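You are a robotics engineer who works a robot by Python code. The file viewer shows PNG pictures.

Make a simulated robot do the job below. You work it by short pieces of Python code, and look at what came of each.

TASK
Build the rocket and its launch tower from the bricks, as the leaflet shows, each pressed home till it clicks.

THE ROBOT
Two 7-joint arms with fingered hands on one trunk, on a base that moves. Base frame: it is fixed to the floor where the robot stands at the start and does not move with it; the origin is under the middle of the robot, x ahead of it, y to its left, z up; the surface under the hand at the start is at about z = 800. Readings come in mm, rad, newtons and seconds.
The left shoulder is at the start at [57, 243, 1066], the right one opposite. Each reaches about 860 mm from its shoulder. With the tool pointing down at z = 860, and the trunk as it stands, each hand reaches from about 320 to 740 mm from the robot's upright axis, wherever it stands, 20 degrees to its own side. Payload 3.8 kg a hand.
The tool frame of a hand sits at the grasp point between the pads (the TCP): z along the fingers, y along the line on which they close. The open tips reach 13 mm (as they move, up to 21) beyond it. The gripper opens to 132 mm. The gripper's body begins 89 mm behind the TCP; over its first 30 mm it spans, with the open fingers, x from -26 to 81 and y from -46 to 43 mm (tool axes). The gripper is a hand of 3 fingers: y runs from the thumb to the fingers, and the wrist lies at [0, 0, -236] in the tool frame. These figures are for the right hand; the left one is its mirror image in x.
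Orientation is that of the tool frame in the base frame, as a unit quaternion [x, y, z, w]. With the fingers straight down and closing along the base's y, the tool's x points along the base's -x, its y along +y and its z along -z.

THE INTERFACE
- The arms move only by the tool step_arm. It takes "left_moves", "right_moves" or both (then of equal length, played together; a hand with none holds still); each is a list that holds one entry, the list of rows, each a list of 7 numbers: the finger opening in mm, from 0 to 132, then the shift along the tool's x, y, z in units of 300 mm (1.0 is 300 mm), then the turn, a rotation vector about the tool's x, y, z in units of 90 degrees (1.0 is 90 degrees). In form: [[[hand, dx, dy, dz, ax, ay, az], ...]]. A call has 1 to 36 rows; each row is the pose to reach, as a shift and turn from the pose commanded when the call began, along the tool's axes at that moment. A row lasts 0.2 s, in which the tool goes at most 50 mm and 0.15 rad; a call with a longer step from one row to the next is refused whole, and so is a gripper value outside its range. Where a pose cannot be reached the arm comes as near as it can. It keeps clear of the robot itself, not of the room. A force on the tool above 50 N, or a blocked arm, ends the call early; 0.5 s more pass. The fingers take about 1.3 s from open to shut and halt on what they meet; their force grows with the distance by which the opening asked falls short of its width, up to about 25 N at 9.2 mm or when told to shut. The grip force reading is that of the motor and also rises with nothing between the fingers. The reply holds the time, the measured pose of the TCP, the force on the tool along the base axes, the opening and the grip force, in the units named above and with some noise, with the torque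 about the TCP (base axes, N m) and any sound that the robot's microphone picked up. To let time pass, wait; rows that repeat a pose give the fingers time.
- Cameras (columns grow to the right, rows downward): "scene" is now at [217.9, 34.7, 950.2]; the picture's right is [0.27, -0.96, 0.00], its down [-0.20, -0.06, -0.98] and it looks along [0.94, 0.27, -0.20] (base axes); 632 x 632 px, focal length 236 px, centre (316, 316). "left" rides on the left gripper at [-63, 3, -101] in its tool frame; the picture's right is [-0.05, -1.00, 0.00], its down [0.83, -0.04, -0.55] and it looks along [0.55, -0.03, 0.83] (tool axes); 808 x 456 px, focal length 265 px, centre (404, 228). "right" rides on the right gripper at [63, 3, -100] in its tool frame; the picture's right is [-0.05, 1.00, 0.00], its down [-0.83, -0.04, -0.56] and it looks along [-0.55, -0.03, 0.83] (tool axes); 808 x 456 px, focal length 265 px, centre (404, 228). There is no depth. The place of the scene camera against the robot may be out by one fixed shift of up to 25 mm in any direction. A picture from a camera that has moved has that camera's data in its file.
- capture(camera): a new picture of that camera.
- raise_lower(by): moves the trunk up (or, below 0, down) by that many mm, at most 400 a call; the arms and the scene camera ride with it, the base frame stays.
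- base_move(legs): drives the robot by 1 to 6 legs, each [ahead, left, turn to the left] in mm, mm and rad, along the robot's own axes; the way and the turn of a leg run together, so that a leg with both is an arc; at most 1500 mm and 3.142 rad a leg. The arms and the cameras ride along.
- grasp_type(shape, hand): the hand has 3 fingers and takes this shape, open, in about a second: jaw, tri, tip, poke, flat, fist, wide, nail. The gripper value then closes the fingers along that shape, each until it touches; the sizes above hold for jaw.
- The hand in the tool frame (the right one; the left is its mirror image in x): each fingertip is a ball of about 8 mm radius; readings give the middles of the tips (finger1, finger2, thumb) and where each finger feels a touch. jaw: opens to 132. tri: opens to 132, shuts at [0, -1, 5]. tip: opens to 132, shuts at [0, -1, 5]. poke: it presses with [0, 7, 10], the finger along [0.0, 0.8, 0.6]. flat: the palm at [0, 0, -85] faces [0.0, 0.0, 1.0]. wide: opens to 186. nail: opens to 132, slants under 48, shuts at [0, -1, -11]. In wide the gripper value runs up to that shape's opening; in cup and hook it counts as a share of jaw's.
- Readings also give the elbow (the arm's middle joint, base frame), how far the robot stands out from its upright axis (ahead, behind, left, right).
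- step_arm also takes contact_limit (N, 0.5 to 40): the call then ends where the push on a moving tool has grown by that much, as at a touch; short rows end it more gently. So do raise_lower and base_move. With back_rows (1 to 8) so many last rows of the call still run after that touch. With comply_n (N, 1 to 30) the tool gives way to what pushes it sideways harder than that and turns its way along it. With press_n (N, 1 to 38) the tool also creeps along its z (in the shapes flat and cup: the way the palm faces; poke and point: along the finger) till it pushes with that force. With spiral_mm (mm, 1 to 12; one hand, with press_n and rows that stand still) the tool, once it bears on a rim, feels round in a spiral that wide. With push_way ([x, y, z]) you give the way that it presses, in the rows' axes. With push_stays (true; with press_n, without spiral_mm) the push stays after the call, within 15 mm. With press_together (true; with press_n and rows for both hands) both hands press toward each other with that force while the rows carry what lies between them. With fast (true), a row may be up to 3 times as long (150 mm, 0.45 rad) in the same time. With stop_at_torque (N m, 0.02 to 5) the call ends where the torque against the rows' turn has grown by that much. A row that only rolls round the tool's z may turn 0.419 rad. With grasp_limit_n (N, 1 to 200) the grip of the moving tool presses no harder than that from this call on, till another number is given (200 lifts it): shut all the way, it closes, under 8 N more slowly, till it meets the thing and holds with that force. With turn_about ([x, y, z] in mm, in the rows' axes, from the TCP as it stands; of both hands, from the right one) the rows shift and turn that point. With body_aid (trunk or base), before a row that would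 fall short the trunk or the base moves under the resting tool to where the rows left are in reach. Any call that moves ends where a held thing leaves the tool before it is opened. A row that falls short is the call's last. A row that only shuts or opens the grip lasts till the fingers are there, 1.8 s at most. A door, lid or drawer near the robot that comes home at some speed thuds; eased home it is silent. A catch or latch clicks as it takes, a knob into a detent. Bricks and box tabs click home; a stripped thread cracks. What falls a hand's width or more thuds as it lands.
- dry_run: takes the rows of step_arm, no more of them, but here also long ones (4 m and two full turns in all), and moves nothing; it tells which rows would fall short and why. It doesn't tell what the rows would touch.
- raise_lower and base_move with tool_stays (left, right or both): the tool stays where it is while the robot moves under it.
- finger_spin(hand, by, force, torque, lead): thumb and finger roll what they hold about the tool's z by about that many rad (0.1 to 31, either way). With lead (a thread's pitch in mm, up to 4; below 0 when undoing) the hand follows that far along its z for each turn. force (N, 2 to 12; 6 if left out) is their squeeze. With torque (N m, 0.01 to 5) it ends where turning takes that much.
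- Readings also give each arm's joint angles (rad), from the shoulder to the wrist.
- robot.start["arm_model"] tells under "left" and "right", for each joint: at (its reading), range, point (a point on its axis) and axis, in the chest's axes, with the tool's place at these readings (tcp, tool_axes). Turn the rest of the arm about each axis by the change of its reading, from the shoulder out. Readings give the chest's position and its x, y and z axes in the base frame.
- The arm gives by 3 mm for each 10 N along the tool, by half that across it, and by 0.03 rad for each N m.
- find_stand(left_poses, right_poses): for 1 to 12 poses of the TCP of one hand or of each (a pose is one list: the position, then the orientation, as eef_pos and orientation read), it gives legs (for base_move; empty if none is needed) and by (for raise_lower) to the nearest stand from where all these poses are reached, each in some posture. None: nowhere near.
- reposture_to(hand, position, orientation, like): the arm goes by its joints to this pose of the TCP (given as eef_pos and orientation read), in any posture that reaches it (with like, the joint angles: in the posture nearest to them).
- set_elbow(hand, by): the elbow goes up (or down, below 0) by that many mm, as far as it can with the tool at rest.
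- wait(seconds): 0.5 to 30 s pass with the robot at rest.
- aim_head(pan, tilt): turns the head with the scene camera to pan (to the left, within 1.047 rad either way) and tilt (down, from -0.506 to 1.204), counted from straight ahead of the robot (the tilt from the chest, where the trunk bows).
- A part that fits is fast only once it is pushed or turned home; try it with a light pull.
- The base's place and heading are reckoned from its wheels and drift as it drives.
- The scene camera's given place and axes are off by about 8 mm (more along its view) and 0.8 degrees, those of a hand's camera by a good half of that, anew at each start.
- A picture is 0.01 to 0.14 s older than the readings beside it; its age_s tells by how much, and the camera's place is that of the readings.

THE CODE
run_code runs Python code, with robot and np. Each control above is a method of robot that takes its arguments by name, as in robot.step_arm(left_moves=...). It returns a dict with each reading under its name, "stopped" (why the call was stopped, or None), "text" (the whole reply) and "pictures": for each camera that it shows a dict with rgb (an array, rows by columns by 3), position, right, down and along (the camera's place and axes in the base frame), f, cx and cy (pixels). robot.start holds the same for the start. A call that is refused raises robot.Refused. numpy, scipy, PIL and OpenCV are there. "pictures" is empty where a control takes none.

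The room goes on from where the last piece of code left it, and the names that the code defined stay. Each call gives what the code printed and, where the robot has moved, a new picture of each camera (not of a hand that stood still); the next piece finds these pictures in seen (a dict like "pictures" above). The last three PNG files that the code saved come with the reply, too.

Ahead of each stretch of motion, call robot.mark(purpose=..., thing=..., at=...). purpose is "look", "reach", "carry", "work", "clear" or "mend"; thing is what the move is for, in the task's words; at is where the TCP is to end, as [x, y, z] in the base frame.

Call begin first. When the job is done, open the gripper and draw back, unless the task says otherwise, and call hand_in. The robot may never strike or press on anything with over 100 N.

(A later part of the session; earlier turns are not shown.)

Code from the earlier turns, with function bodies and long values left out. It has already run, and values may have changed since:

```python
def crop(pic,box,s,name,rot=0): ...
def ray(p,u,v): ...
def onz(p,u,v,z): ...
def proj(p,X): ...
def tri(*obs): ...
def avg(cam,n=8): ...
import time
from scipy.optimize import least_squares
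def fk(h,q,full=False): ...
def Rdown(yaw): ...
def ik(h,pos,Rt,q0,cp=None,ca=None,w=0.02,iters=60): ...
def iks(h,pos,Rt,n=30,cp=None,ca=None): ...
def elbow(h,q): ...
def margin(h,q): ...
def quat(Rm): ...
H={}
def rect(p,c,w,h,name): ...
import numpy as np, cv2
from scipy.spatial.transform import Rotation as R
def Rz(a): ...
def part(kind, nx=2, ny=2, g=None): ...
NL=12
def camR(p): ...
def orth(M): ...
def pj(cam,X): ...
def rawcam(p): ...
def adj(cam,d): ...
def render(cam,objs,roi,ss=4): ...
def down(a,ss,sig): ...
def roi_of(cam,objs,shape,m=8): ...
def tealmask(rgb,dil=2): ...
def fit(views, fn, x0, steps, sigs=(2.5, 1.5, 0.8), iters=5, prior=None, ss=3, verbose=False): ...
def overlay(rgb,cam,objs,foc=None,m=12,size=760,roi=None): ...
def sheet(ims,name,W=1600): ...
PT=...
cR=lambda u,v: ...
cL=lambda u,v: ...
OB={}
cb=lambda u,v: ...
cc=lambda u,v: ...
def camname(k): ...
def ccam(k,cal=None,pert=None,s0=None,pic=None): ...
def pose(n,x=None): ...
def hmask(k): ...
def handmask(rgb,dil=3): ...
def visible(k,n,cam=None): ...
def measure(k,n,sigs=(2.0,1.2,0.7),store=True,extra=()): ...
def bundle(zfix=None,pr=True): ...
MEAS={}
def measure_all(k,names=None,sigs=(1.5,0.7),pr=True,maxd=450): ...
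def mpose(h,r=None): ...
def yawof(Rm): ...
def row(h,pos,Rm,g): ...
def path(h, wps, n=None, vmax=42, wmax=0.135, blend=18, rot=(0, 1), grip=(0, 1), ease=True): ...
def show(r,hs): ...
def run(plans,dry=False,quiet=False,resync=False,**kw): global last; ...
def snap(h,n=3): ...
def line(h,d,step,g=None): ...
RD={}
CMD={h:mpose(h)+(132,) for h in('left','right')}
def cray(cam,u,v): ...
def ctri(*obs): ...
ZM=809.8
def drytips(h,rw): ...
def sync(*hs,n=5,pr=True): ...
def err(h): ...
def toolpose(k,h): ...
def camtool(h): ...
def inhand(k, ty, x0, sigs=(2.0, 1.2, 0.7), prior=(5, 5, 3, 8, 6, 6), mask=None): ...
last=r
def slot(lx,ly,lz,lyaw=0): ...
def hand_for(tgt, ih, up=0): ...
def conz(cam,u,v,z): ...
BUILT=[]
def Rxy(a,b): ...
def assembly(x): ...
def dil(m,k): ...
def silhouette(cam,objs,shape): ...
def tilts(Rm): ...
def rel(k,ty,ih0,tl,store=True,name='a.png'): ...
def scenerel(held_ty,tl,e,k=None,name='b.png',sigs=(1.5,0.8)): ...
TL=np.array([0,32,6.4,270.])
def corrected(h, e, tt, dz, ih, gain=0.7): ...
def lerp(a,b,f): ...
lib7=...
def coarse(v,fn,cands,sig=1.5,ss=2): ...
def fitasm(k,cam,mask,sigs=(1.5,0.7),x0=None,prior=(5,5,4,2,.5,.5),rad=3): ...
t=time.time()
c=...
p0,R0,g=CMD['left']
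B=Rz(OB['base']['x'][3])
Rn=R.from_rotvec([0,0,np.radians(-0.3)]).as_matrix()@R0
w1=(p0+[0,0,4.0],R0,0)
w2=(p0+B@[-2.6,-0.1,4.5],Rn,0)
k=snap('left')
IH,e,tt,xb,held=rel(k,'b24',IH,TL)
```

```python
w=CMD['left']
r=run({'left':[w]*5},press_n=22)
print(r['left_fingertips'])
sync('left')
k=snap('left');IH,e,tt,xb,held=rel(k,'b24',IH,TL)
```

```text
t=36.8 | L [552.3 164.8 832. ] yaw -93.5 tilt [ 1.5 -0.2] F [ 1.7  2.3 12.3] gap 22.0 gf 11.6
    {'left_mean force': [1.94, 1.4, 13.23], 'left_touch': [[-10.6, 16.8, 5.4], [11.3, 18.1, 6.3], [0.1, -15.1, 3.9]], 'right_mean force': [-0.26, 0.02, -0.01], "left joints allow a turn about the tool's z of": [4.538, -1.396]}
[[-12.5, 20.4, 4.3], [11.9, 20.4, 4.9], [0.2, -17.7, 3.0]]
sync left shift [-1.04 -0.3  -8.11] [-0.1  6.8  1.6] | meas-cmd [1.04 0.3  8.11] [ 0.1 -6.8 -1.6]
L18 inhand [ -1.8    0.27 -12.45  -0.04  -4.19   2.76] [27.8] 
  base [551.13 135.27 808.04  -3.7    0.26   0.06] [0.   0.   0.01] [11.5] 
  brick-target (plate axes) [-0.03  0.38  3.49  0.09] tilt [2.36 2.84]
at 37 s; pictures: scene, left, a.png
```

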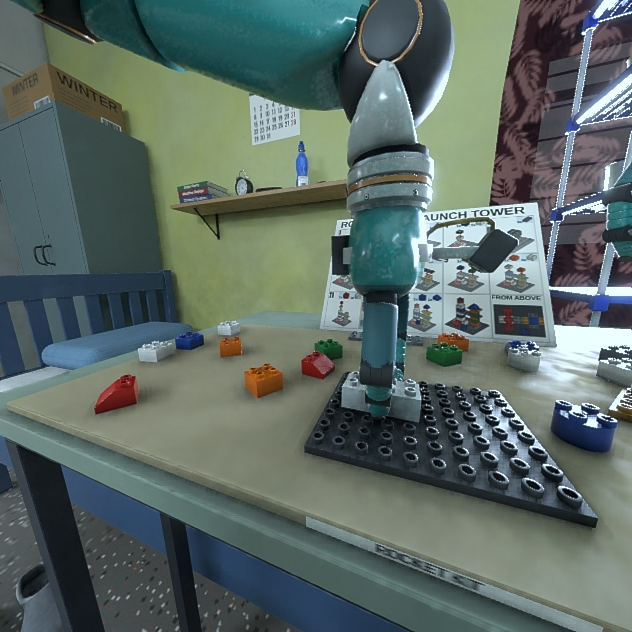

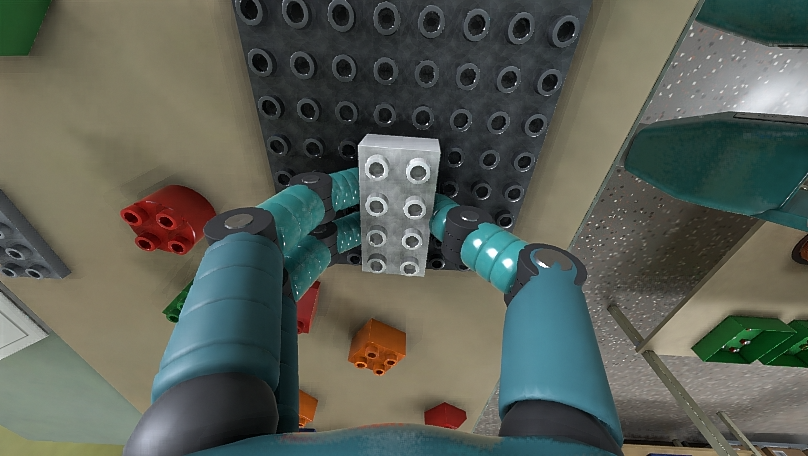

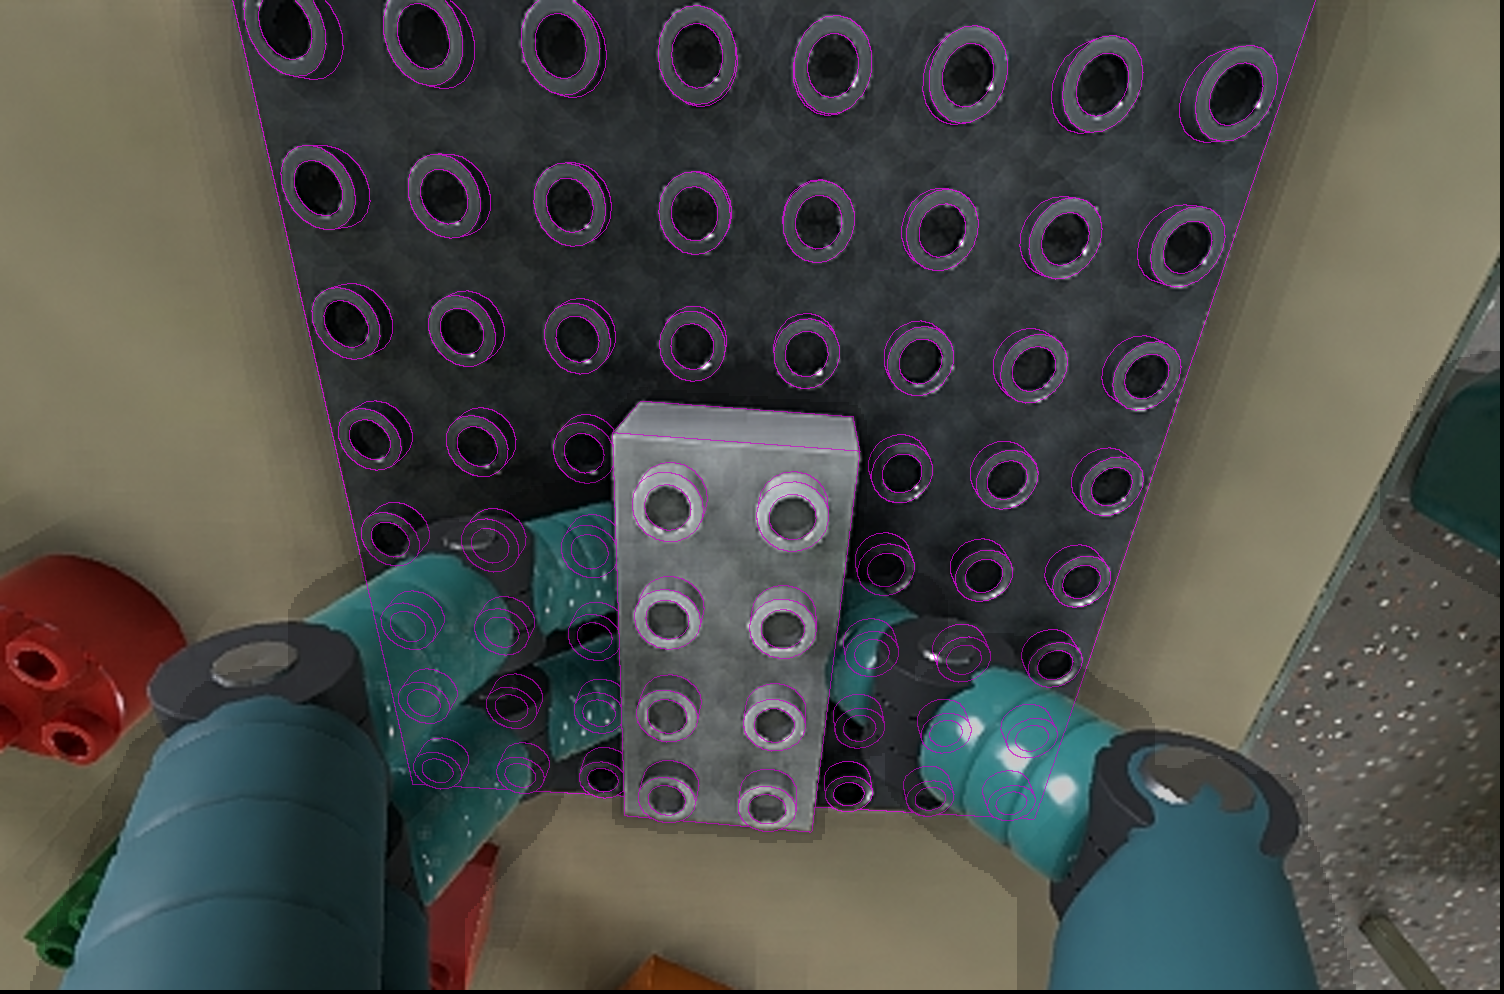

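```python
p0,R0,g=CMD['left'];Rl=Rdown(OB['base']['x'][3]+270);c=p0.copy();c[2]=0
robot.mark(purpose='work',thing='white 2x4 brick',at=[c[0],c[1],852])
z=lambda v:c+[0,0,v]
r=run({'left':[(z(830),R0,30),(z(833),R0,42),(z(842),R0,44),(z(855),Rl,42),(z(863),Rl,30),(z(863),Rl,0)]})
print(r['left_fingertips'])
k=snap('left');kS=snap('scene')
crop(H[kS],(300,330,480,470),7,'b.png')
```

```text
t=39.8 | L [551.4 164.2 861.8] yaw -93.2 tilt [-0.2  0.2] F [-0.4 -0.4 -0.2] gap 0.1 gf 11.8
    {"left joints allow a turn about the tool's z of": [4.538, -2.094]}
[[-12.9, 3.5, 5.3], [12.0, 3.7, 4.5], [0.1, -5.1, 3.1]]
at 40 s; pictures: scene, left, b.png
```

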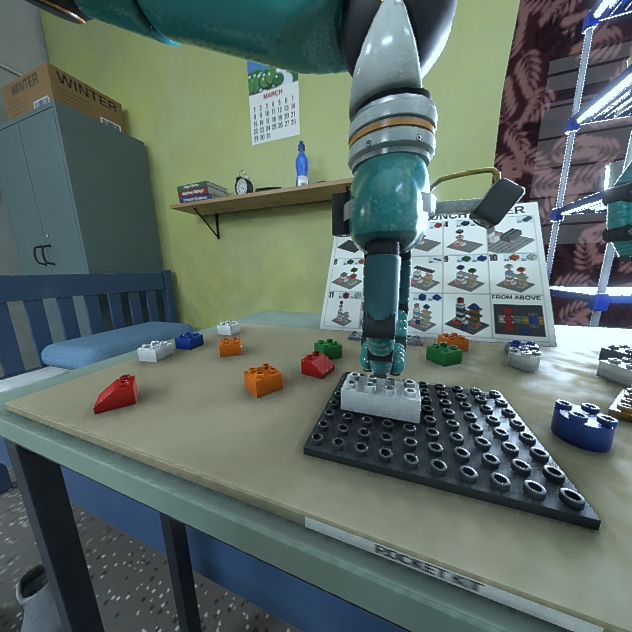

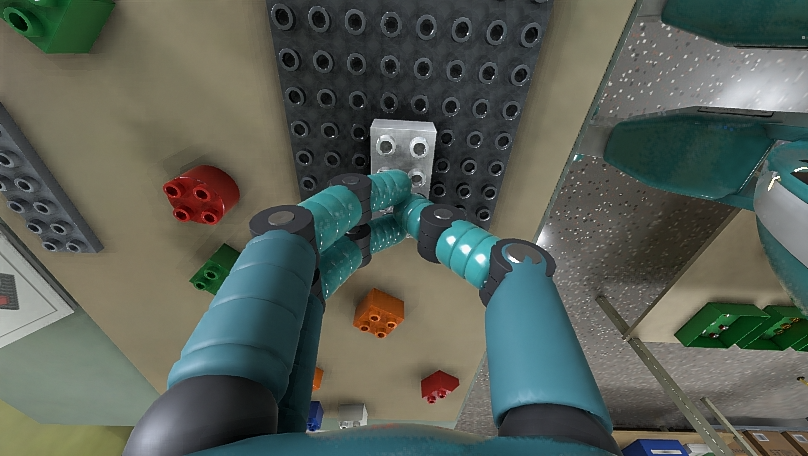

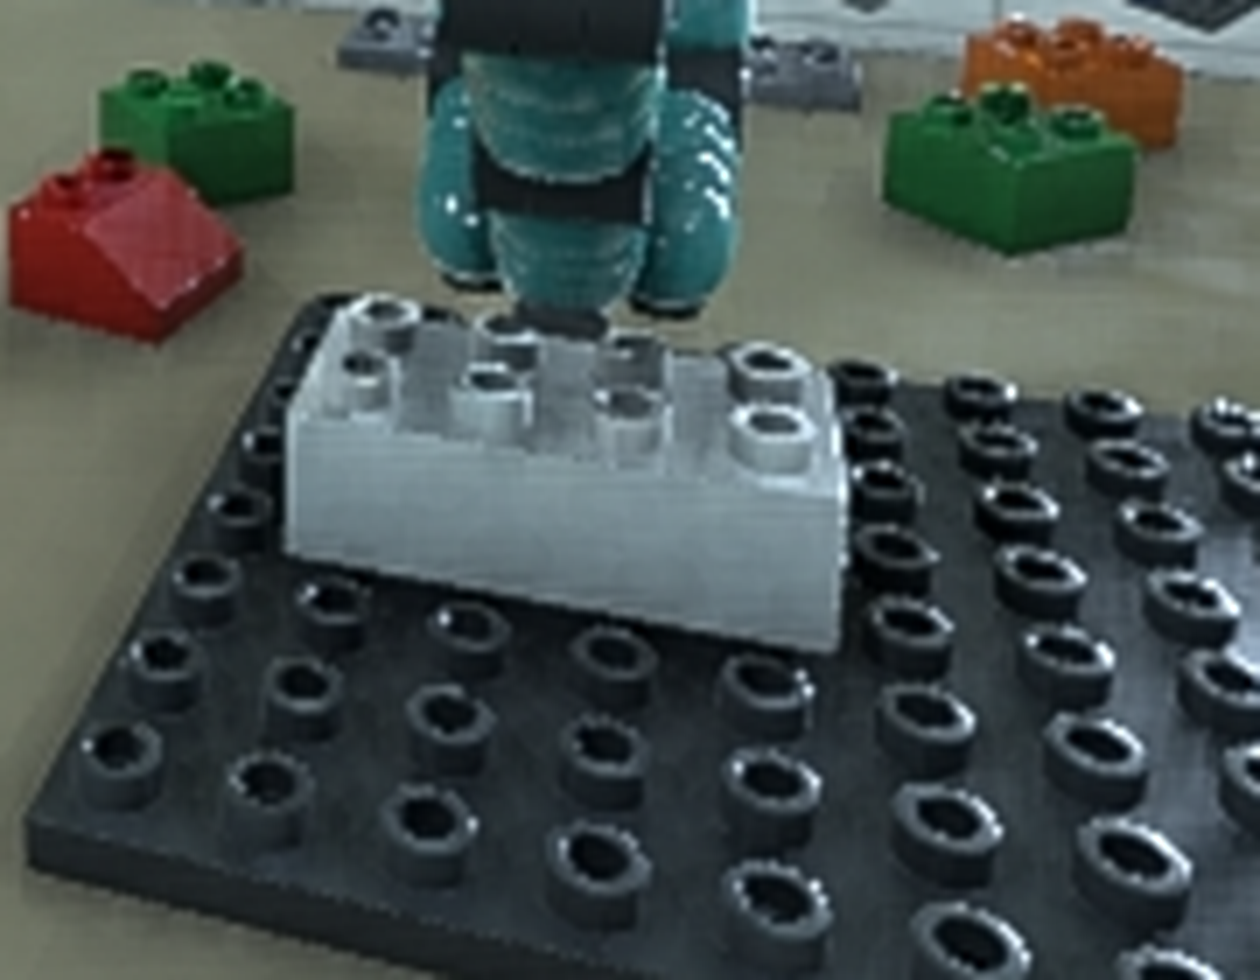

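```python
lib8=r'''
def seat(ks,ty,tl,e0=(0,0,2,0,0,0),name='a.png',pr=True,rad=3):
    # pose of a free brick on the assembly from several pictures
    V=[];AS=[];b=OB['base']['x'];g=(PT[ty],Rz(b[3]+tl[3]),b[:3]+Rz(b[3])@(np.array(tl[:3])+e0[:3]))
    for k in ks:
        cam=ccam(k);rgb=H[k]['rgb'];hm=handmask(rgb,2)
        xb,sd,rs=fitasm(k,cam,dil(hm,8)|dil(silhouette(cam,[g],rgb.shape),7),rad=rad if k[0]!='S' else min(rad,2));A=assembly(xb);AS.append((cam,A));V.append(dict(rgb=rgb,mask=hm))
        if pr: print(k,'base',xb,rs)
    n=1+len(BUILT)
    fn=lambda x:[(cam,A+[(PT[ty],A[0][1]@Rxy(x[4],x[5])@Rz(tl[3]+x[3]),A[0][2]+A[0][1]@(np.array(tl[:3])+x[:3]))],[n]) for cam,A in AS]
    x,sd,rs,_=fit(V,fn,e0,[.2,.2,.2,.6,.6,.6],sigs=(2,1.2,.7),prior=[2,2,3,3,3,3],ss=4)
    print('seat: brick-target',x,sd,rs)
    sheet([overlay(v['rgb'],c,o,roi=roi_of(c,[o[n]],v['rgb'].shape,25),size=790) for v,(c,o,f) in zip(V,fn(x))],name)
    return x
'''
open('blib8.py','w').write(lib8);exec(lib8)
x=seat([k,kS],'b24',TL,(0,.3,3,0,0,0))
```

```text
L19 base [549.65 135.25 808.82  -3.47   0.27  -0.01] [11.5]
S6 base [550.66 132.97 809.88  -3.56  -0.14   0.05] [29.7]
seat: brick-target [ 0.03  0.16  3.58 -0.12  0.52  0.36] [0.05 0.03 0.03 0.06 0.07 0.14] [25.6 24.6]
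at 40 s; pictures: a.png
```

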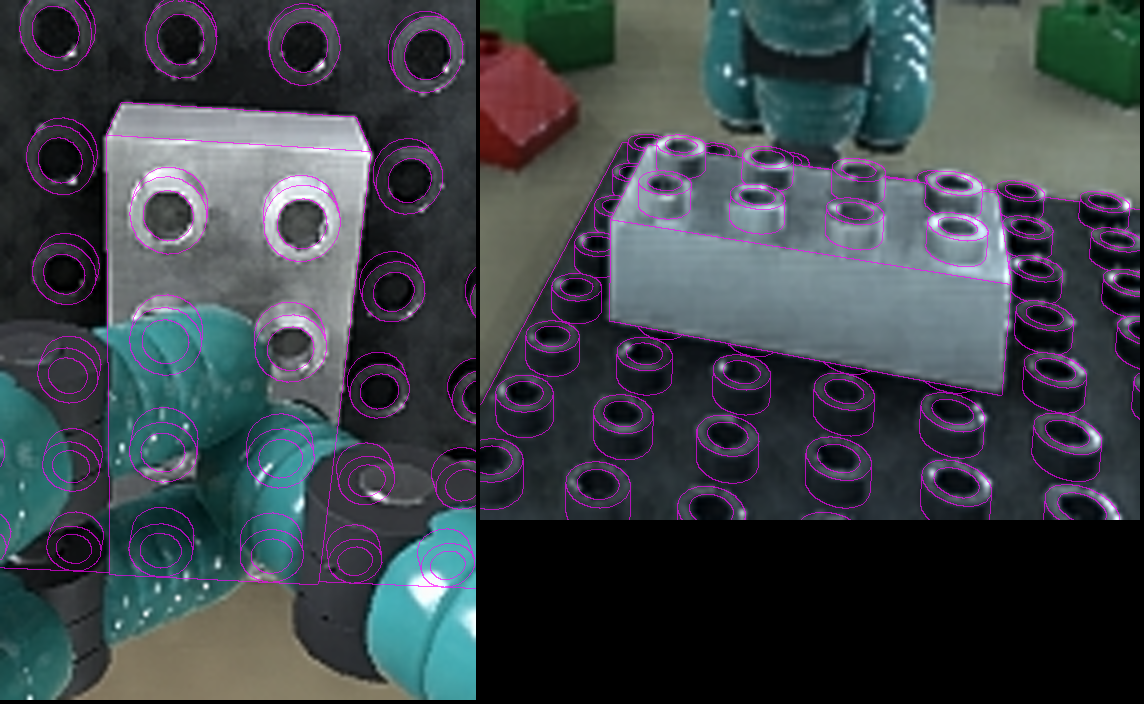

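```python
p0,R0,g=CMD['left'];w=(np.r_[p0[:2],855],R0,0)
r=run({'left':[w]*7},press_n=30)
print(r['text'])
```

```text
t=41.6 | L [552.  163.3 843.5] yaw -93.2 tilt [ 0.3 -0.3] F [ 0.6  1.6 30.6] gap 0.1 gf 12.0
    {'left_mean force': [1.06, 1.35, 21.11], 'left_touch': [[-8.6, -5.1, 7.4], [10.6, -4.8, 6.7], [1.3, 2.9, 7.0]], 'right_mean force': [-0.24, 0.12, -0.13], "left joints allow a turn about the tool's z of": [4.538, -2.094], 'heard': 'click'}
clock: 41.6
left_eef_pos: [552.0, 163.3, 843.5]
left_orientation: [0.727, 0.687, 0.0, 0.004]
left_ft_force: [0.6, 1.6, 30.6]
left_mean force: [1.06, 1.35, 21.11]
left_moment: [0.05, -0.01, -0.01]
left_finger_gap: 0.1
left_grasp_force: 12.0
left_shape: jaw
left_fingertips: [[-12.5, -4.5, 0.4], [12.0, -3.8, 1.0], [0.3, 4.1, -0.8]]
left_touch: [[-8.6, -5.1, 7.4], [10.6, -4.8, 6.7], [1.3, 2.9, 7.0]]
left_joint angles: [2.328, 0.817, -1.773, 2.032, 1.778, -1.14, 1.553]
left_elbow: [530.8, 438.9, 1196.5]
right_eef_pos: [654.4, -97.4, 955.4]
right_orientation: [-0.135, 0.991, -0.001, -0.002]
right_ft_force: [-0.4, -0.1, 0.1]
right_mean force: [-0.24, 0.12, -0.13]
right_moment: [0.03, -0.01, -0.01]
right_finger_gap: 53.8
right_grasp_force: 0.2
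right_shape: jaw
right_fingertips: [[12.5, 35.1, 4.7], [-11.7, 34.6, 5.2], [-0.7, -35.0, 3.9]]
right_joint angles: [1.909, 1.293, -1.093, 1.784, 1.761, -1.749, -0.885]
right_elbow: [461.5, -317.3, 1135.4]
left joints allow a turn about the tool's z of: [4.538, -2.094]
trunk travel left (down, up): [-377.0, 104.0]
robot x, y, heading: [148.3, 140.6, -0.001]
stands out: [558.0, 280.0, 369.0, 523.0]
chest position: [187.2, 138.4, 1075.6]
chest axes: [[0.8948, -0.0037, -0.4465], [0.0041, 1.0, -0.0001], [0.4465, -0.0018, 0.8948]]
head pan, tilt: [0.274, 0.204]
heard: click
at 42 s; pictures: scene, left
```

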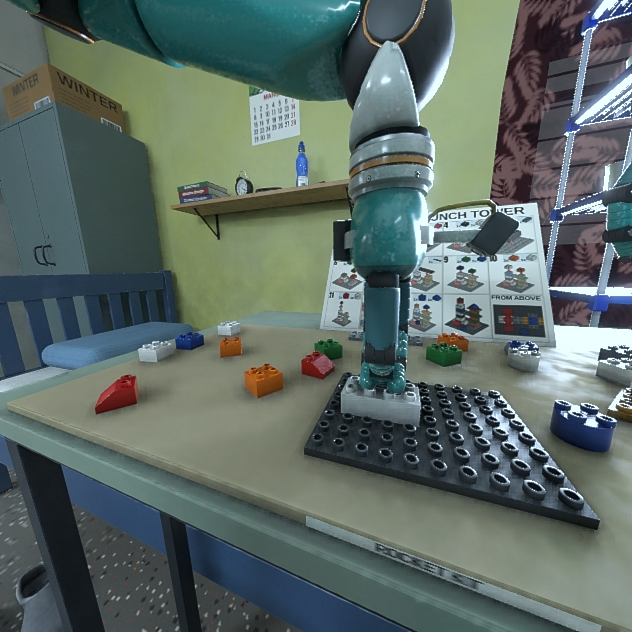

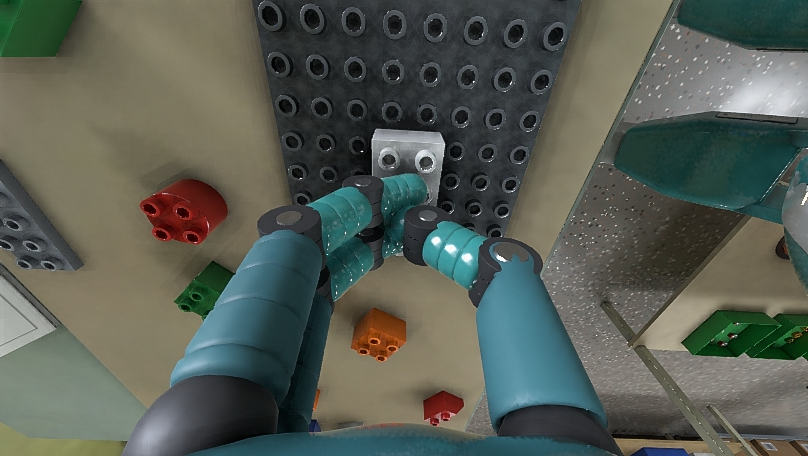

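```python
sync('left')
p0,R0,g=CMD['left'];o=OB['red1']['x']
robot.mark(purpose='reach',thing='red slope brick',at=[o[0],o[1],890])
pl=path('left',([np.r_[p0[:2],885],[o[0],o[1],890]],Rdown(o[3]),60),vmax=40,blend=14,rot=(.1,1),grip=(.14,.7))
print(len(pl));r=run({'left':pl})
kS=snap('scene')
OB['base']['x'][[0,1,3]]=[550.8,133.1,-3.55]
for key in list(MEAS):
    if key[1]=='base': MEAS[(key[0],'base_old')]=MEAS.pop(key)
OB['base_old']=dict(ty='base',x=np.array([551.5,133.3,ZM,-3.11]),hide=True)
x=seat([kS],'b24',TL,(0,0,0.5,0,0,0))
```

```text
sync left shift [ -0.42   1.35 -12.86] [6.1 5.6 2.3] | meas-cmd [ 0.42 -1.35 12.86] [-6.1 -5.6 -2.3]
19
t=45.9 | L [510.7 423.2 890.4] yaw 139.9 tilt [ 0. -0.] F [-0.4 -0.1 -0.3] gap 59.3 gf 0.1
    {'left_touch': [[-8.9, 40.0, 12.9], [10.8, 38.8, 12.3], None], "left joints allow a turn about the tool's z of": [1.745, -4.189]}
S7 base [557.78 132.77 798.77  -3.87   0.53   0.87] [2.7]
seat: brick-target [ 0.27 -4.62  4.79  0.62 -3.82 -6.39] [0.53 0.29 0.3  0.89 0.7  0.49] [2.5]
at 46 s; pictures: scene, left, a.png
```

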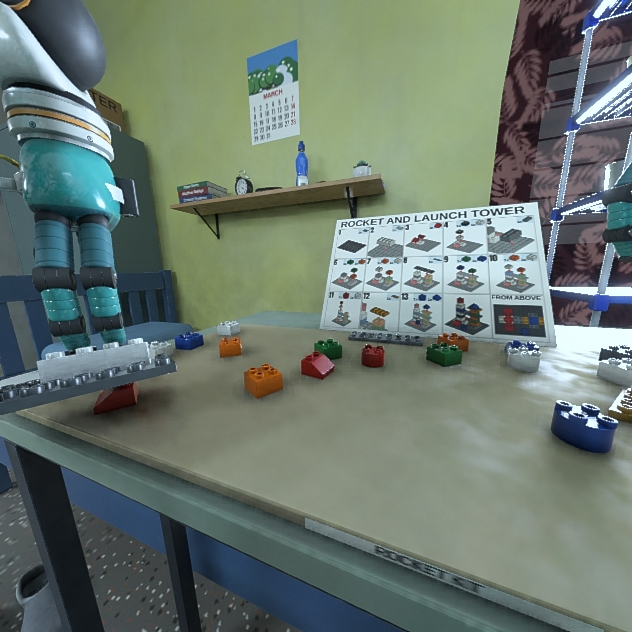

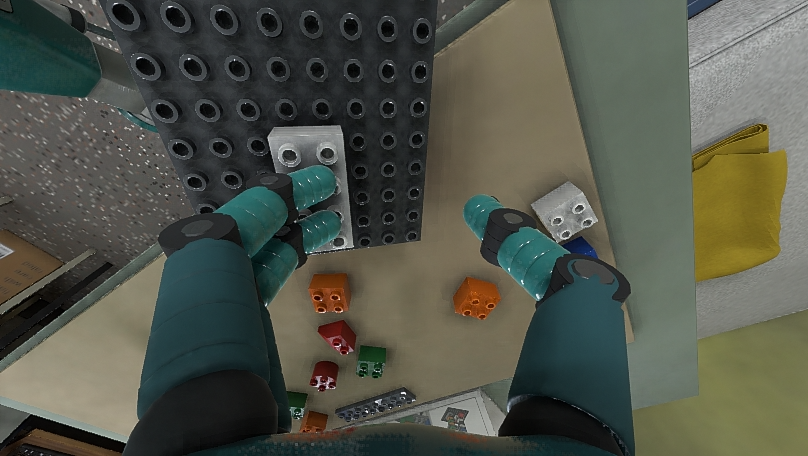

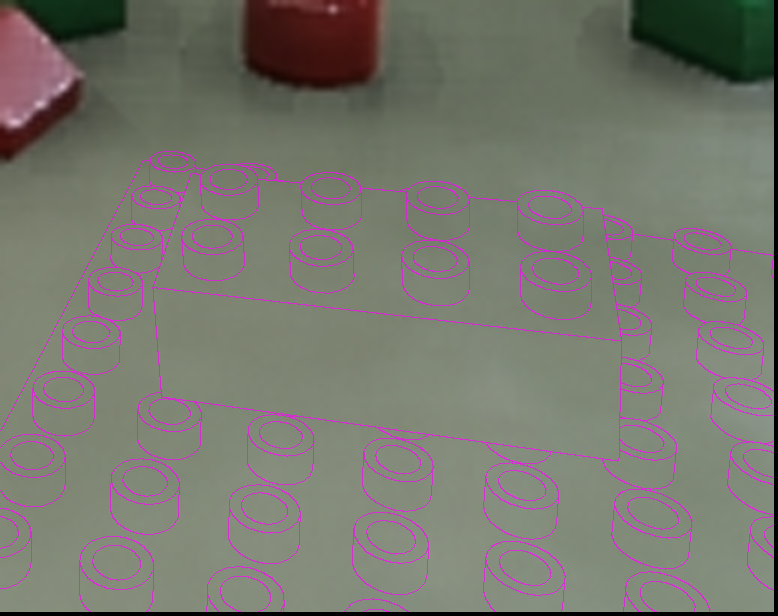

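```python
BUILT.append(('b24',[0,32,6.4,90],'white24'))
k=snap('left');print(k,last['left_fingertips'],last['left_moment'])
crop(H[k],(230,100,400,280),8,'b.png');crop(H[kS],(0,270,200,440),7,'c.png')
cam=ccam(k)
# corners of the white brick's top near the camera, and plate far corners
obj=np.array([[16,0,25.6],[-16,0,25.6],[-64,80,6.4],[8,8,30.1],[-8,8,30.1],[-56,-24,10.9],[56,-24,10.9],[-56,-40,10.9]],float)
uv=np.array([(269,134),(343,131),(421,240),(288,154),(328,153),(421,71),(146,67),(424,24)],float)
f=lambda x:(pj(cam,obj@(Rxy(x[4],x[5])@Rz(x[3])).T+x[:3])-uv).ravel()
s=least_squares(f,[510,425,855,-130,0,0]);print(s.x,s.fun)
m=dil(handmask(H[k]['rgb']),8)
xb,sd,rs=fitasm(k,cam,m,x0=s.x,rad=0,sigs=(2.5,1.5,.7),prior=(9,9,9,5,5,5));print(xb,rs)
sheet([overlay(H[k]['rgb'],cam,assembly(xb),size=1200)],'a.png')
```

```text
L20 [[-12.7, 38.2, 4.6], [11.5, 37.2, 5.0], [0.1, -39.0, 4.4]] [0.02, -0.02, 0.03]
[ 455.38  406.3   850.67 -128.    -11.44    7.62] [-2.39  0.22  0.29  0.23  1.7  -0.96  1.5   0.97 -0.49 -0.13  0.45 -2.34  0.3  -1.18 -0.67  2.81]
[ 455.86  405.29  850.76 -128.51  -12.33    7.79] [12.9]
at 46 s; pictures: b.png, c.png, a.png
```

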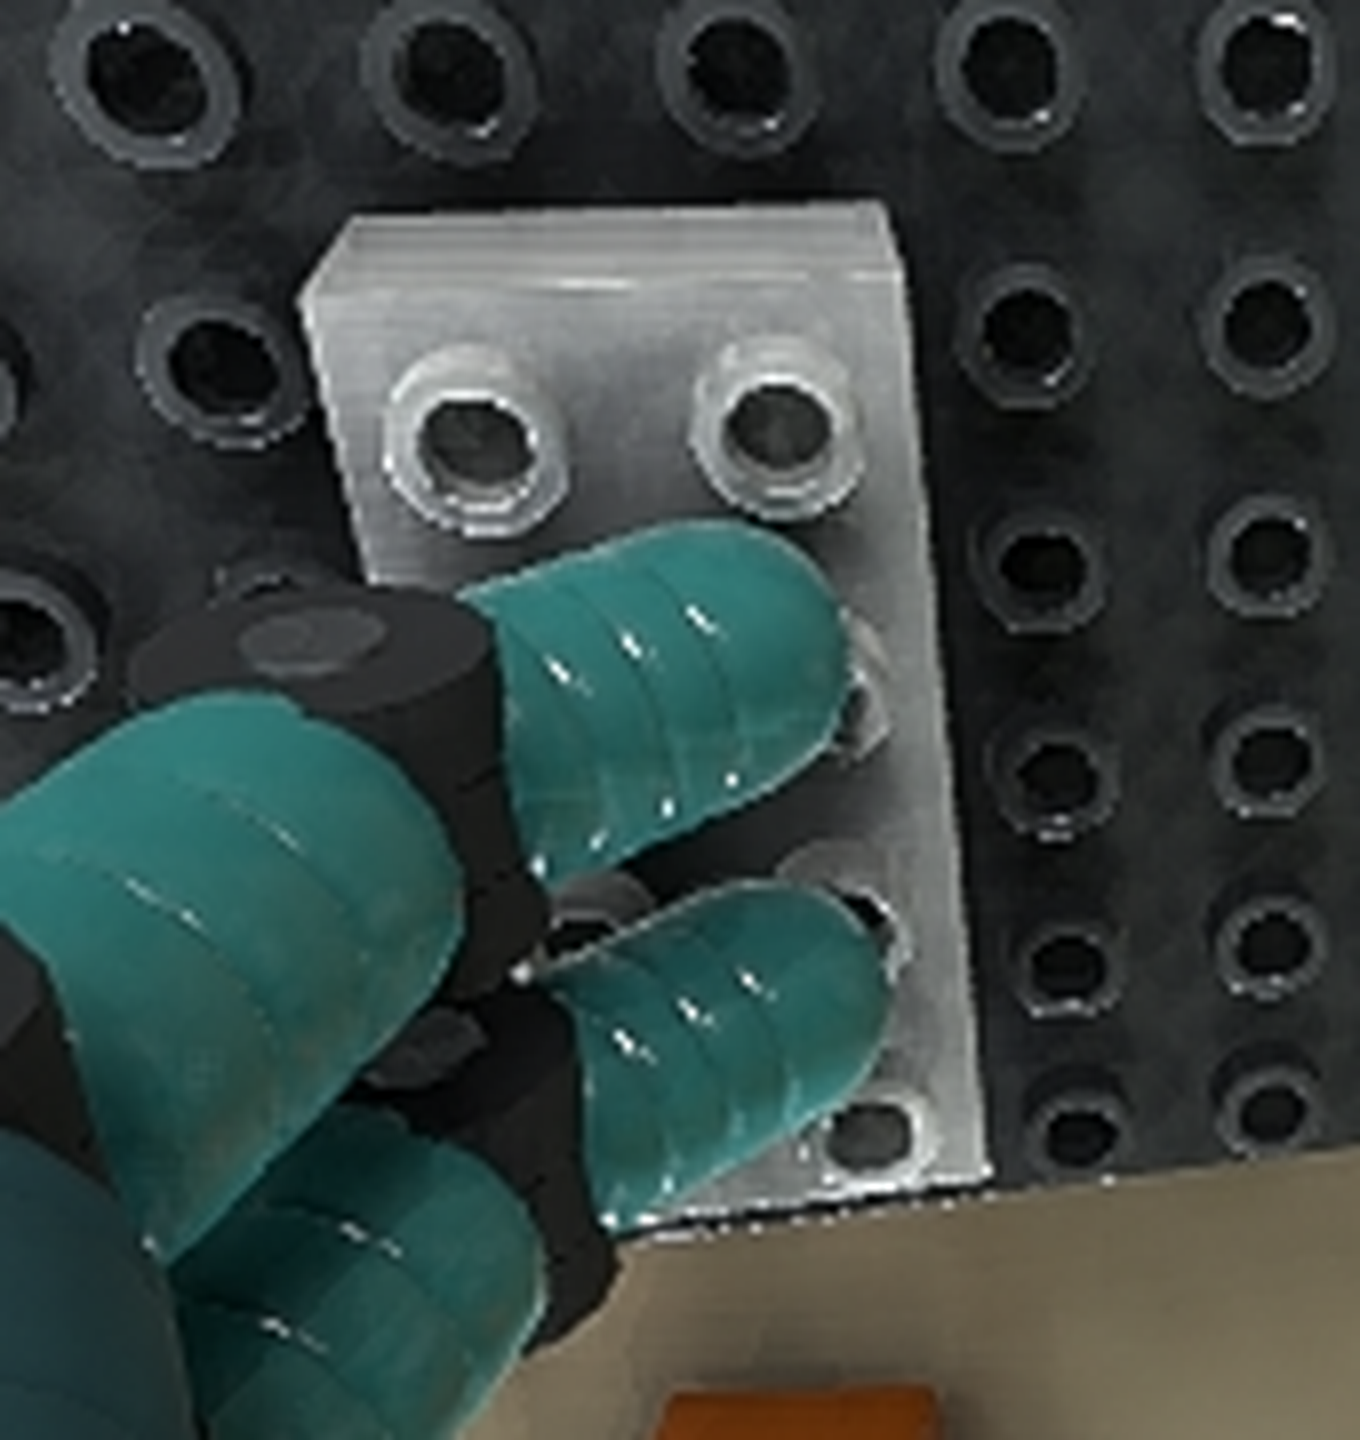

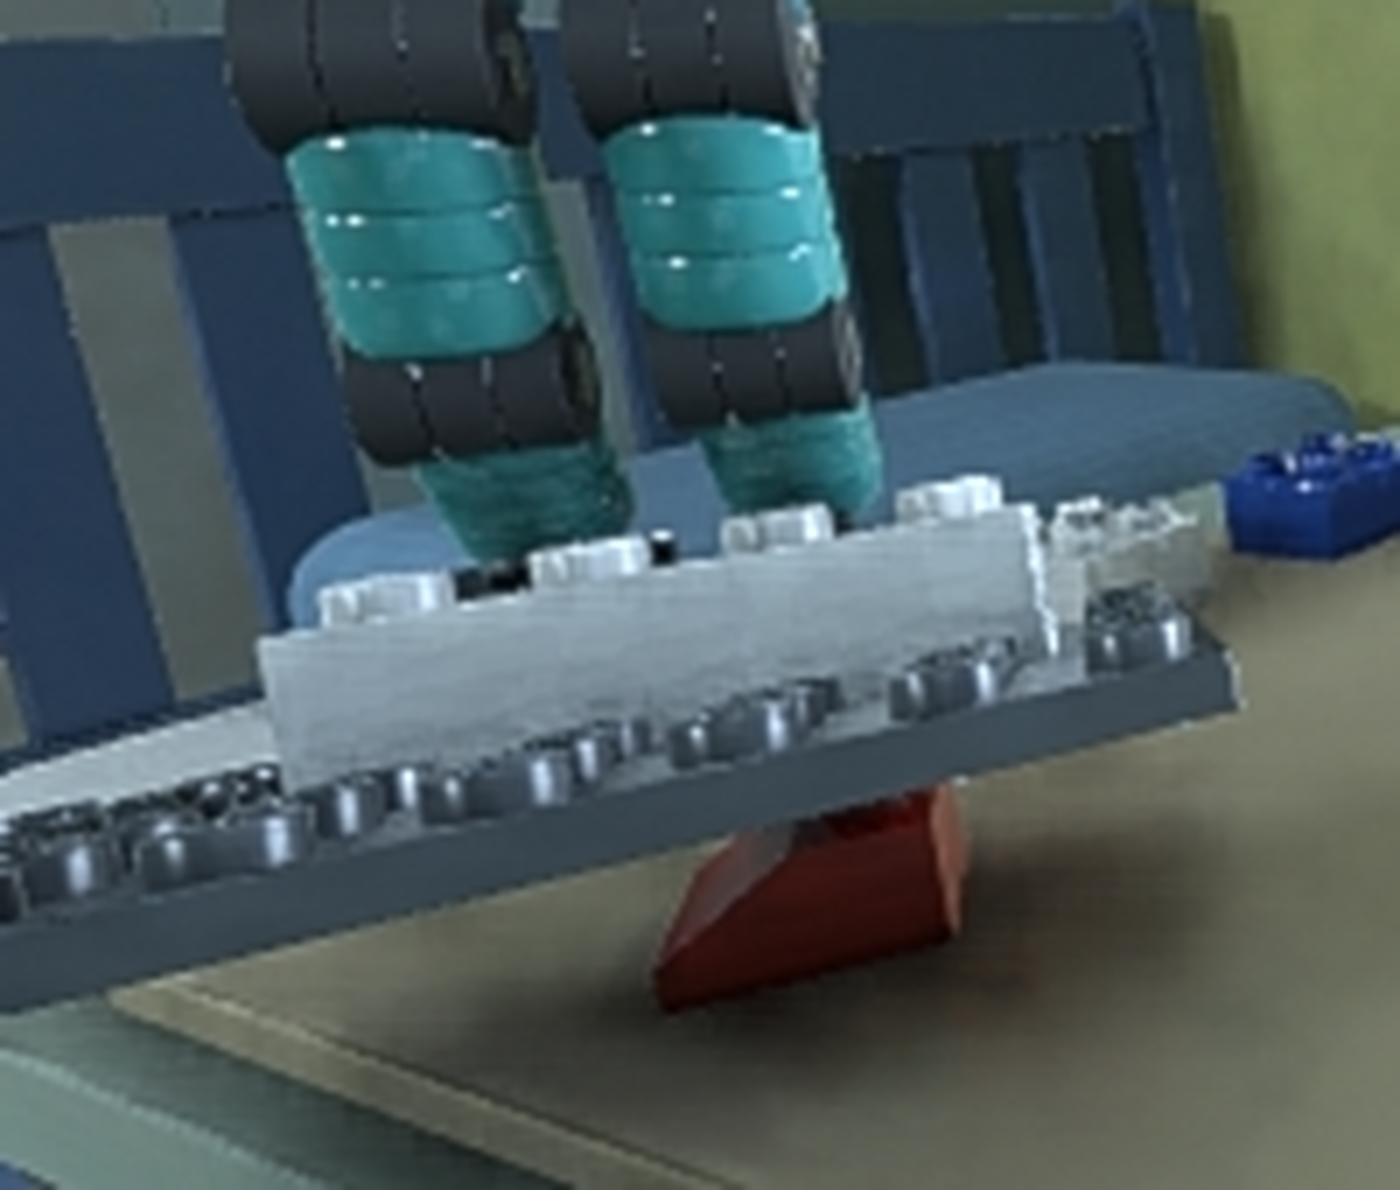

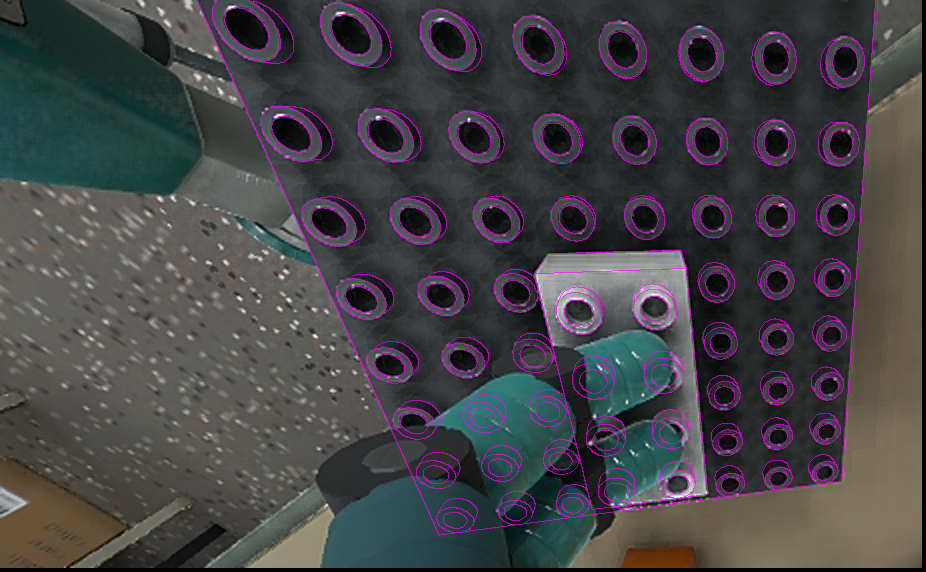

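```python
p0,R0,g=CMD['left']
Rp=Rxy(xb[4],xb[5])@Rz(xb[3]);tp=xb[:3].copy()
corn=np.array([[a,b,0] for a in(-64,64) for b in(-80,80)]);print('corners',(corn@Rp.T+tp).round())
Q=Rz(-3.2-xb[3]);low=(corn@Rp.T)[:,2].min()
def handat(c): return np.array(c)+Q@(p0-tp)
end=handat([551.2,133.3,ZM+10-low]);print(end,yawof(Q@R0))
hi=p0[2]+17
pl=path('left',([[p0[0]+25,p0[1]-12,hi],[565,300,hi],np.r_[end[:2],hi],end],Q@R0,g),vmax=28,wmax=0.12,blend=14,rot=(0.03,.86))
print(len(pl))
for w in pl[::2]:
    Qw=w[1]@R0.T;c=w[0]+Qw@(tp-p0);cc=corn@(Qw@Rp).T+c;print(c.round(),'minx',cc[:,0].min().round(),'minz',cc[:,2].min().round())
run({'left':pl},dry=True)
```

```text
corners [[432. 503. 833.]
 [557. 404. 837.]
 [354. 407. 865.]
 [480. 307. 869.]]
[504.67 166.38 877.24] -94.81327016466803
22
[465. 400. 857.] minx 364.0 minz 839.0
[488. 374. 867.] minx 389.0 minz 849.0
[504. 337. 868.] minx 413.0 minz 850.0
[523. 301. 868.] minx 441.0 minz 850.0
[542. 268. 868.] minx 449.0 minz 850.0
[558. 238. 868.] minx 459.0 minz 850.0
[561. 213. 868.] minx 460.0 minz 850.0
[561. 190. 868.] minx 465.0 minz 850.0
[561. 170. 868.] minx 475.0 minz 850.0
[559. 153. 868.] minx 487.0 minz 850.0
[551. 133. 849.] minx 485.0 minz 831.0
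DRY every row is in reach
left fingertips at the last pose, as now bent (base frame): [[541.0, 151.0, 872.0], [542.0, 175.0, 872.0], [466.0, 170.0, 873.0]]
at 46 s; pictures: scene
```

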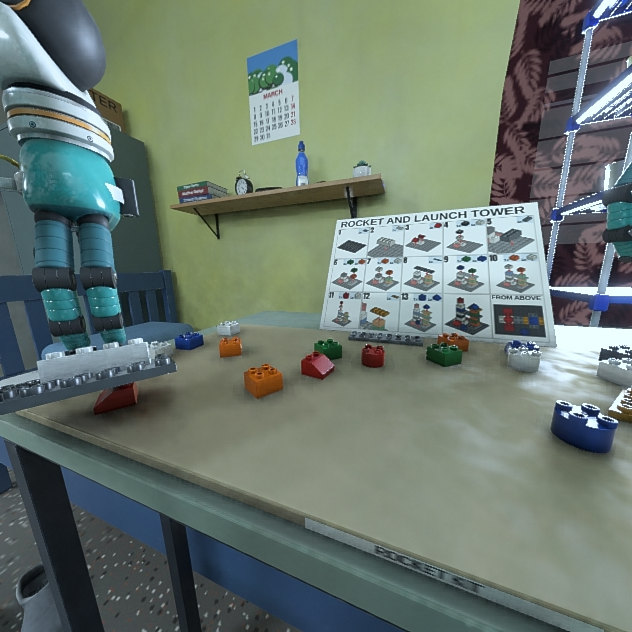

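```python
Q=Rz(-3.2)@Rp.T
end=np.array([551.2,133.3,ZM+6])+Q@(p0-tp);print(end)
hi=p0[2]+14
pl=path('left',([[p0[0]+25,p0[1]-12,hi],[565,300,hi-3],np.r_[end[:2],hi-10],end],Q@R0,g),vmax=28,wmax=0.125,blend=14,rot=(0.03,.86))
mz=[]
for w in pl:
    Qw=w[1]@R0.T;c=w[0]+Qw@(tp-p0);cc=corn@(Qw@Rp).T+c;mz.append(cc[:,2].min().round())
print(mz)
r=run({'left':pl},dry=True)
if 'every row' in r['text'] and min(mz[2:-3])>840:
    robot.mark(purpose='mend',thing='baseplate',at=end.tolist())
    r=run({'left':pl})
```

```text
[515.97 166.97 865.03]
[np.float64(838.0), np.float64(845.0), np.float64(849.0), np.float64(849.0), np.float64(848.0), np.float64(847.0), np.float64(847.0), np.float64(846.0), np.float64(846.0), np.float64(846.0), np.float64(845.0), np.float64(845.0), np.float64(845.0), np.float64(845.0), np.float64(845.0), np.float64(845.0), np.float64(845.0), np.float64(845.0), np.float64(845.0), np.float64(827.0), np.float64(816.0)]
DRY every row is in reach
left fingertips at the last pose, as now bent (base frame): [[550.0, 152.0, 851.0], [551.0, 176.0, 851.0], [477.0, 170.0, 871.0]]
t=50.5 | L [516.2 167.7 864.6] yaw -95.3 tilt [-14.4  -0.6] F [ 0.1  0.4 -0.1] gap 59.6 gf 0.1
    {"left joints allow a turn about the tool's z of": [4.538, -2.269]}
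at 50 s; pictures: scene, left
```

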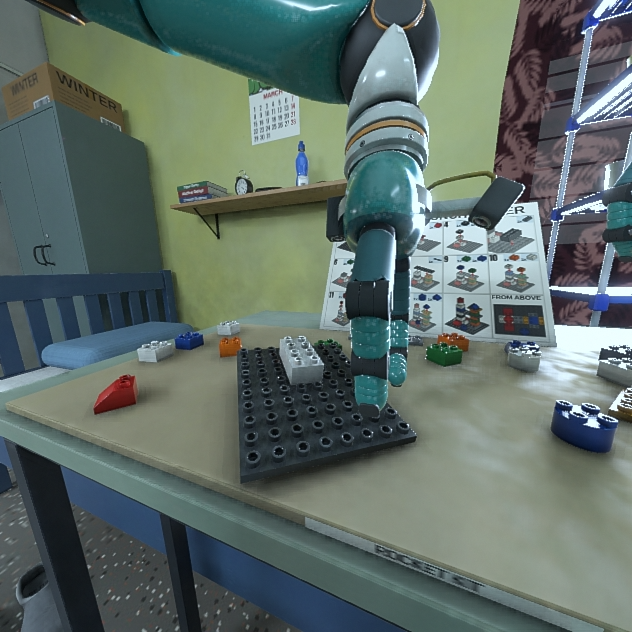

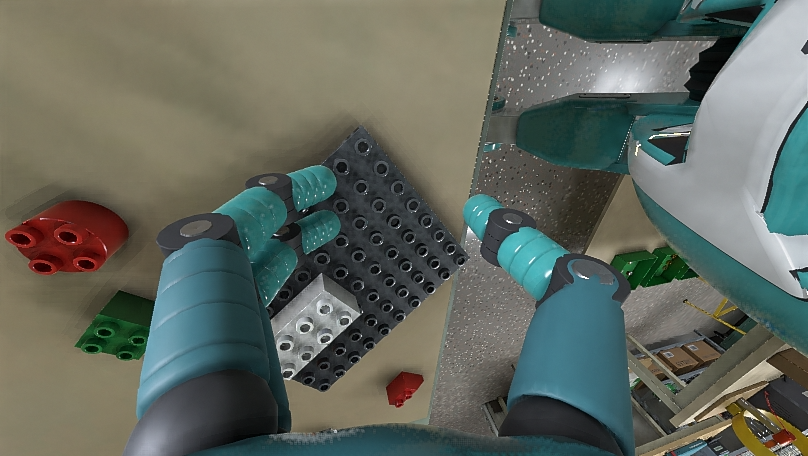

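```python
print([l for l in r['text'].split('\n') if 'heard' in l])
k=snap('left');kS=snap('scene')
crop(H[kS],(200,310,460,500),6,'b.png');crop(H[k],(230,110,490,420),4,'c.png')
cam=ccam(k);cs=ccam(kS)
obj=np.array([[64,-80,6.4],[-64,-80,6.4],[-64,80,6.4]],float)
uvL=np.array([(361,127),(469,259),(324,393)],float);uvS=np.array([(416,436),(241,477),(237,349)],float)
f=lambda x:np.r_[(pj(cam,obj@(Rxy(x[4],x[5])@Rz(x[3])).T+x[:3])-uvL).ravel(),(pj(cs,obj@(Rxy(x[4],x[5])@Rz(x[3])).T+x[:3])-uvS).ravel()]
s=least_squares(f,[560,240,820,-50,0,0]);print(s.x,s.fun)
m=dil(handmask(H[k]['rgb']),8)
xb,sd,rs=fitasm(k,cam,m,x0=s.x,rad=0,sigs=(2.5,1.5,.7),prior=(9,9,9,5,5,5));print(xb,rs)
xb2,sd,rs=fitasm(kS,cs,dil(handmask(H[kS]['rgb']),5),x0=s.x,rad=0,sigs=(2.5,1.5,.7),prior=(9,9,9,5,5,5));print(xb2,rs)
others=[pose(n) for n in('orB','red2','green2','redround','red1','orA')]
sheet([overlay(H[k]['rgb'],cam,others+assembly(xb),roi=(0,110,500,420),size=1000),overlay(H[kS]['rgb'],cs,others+assembly(xb2),roi=(80,310,460,500),size=1200)],'a.png')
print((corn@(Rxy(xb[4],xb[5])@Rz(xb[3])).T+xb[:3]).round())
```

```text
[]
[554.42 236.21 826.82 -55.62   7.77  -5.79] [-1.21 -3.34  0.36 -2.   -1.59  0.42 -0.91 -1.01 -3.75 -0.66 -2.14  0.49]
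[553.17 236.85 826.17 -55.64   7.78  -5.43] [19.1]
[554.39 234.19 825.81 -55.83   7.51  -5.44] [13.4]
[[451. 245. 818.]
 [582. 334. 842.]
 [524. 140. 810.]
 [655. 229. 835.]]
at 50 s; pictures: b.png, c.png, a.png
```

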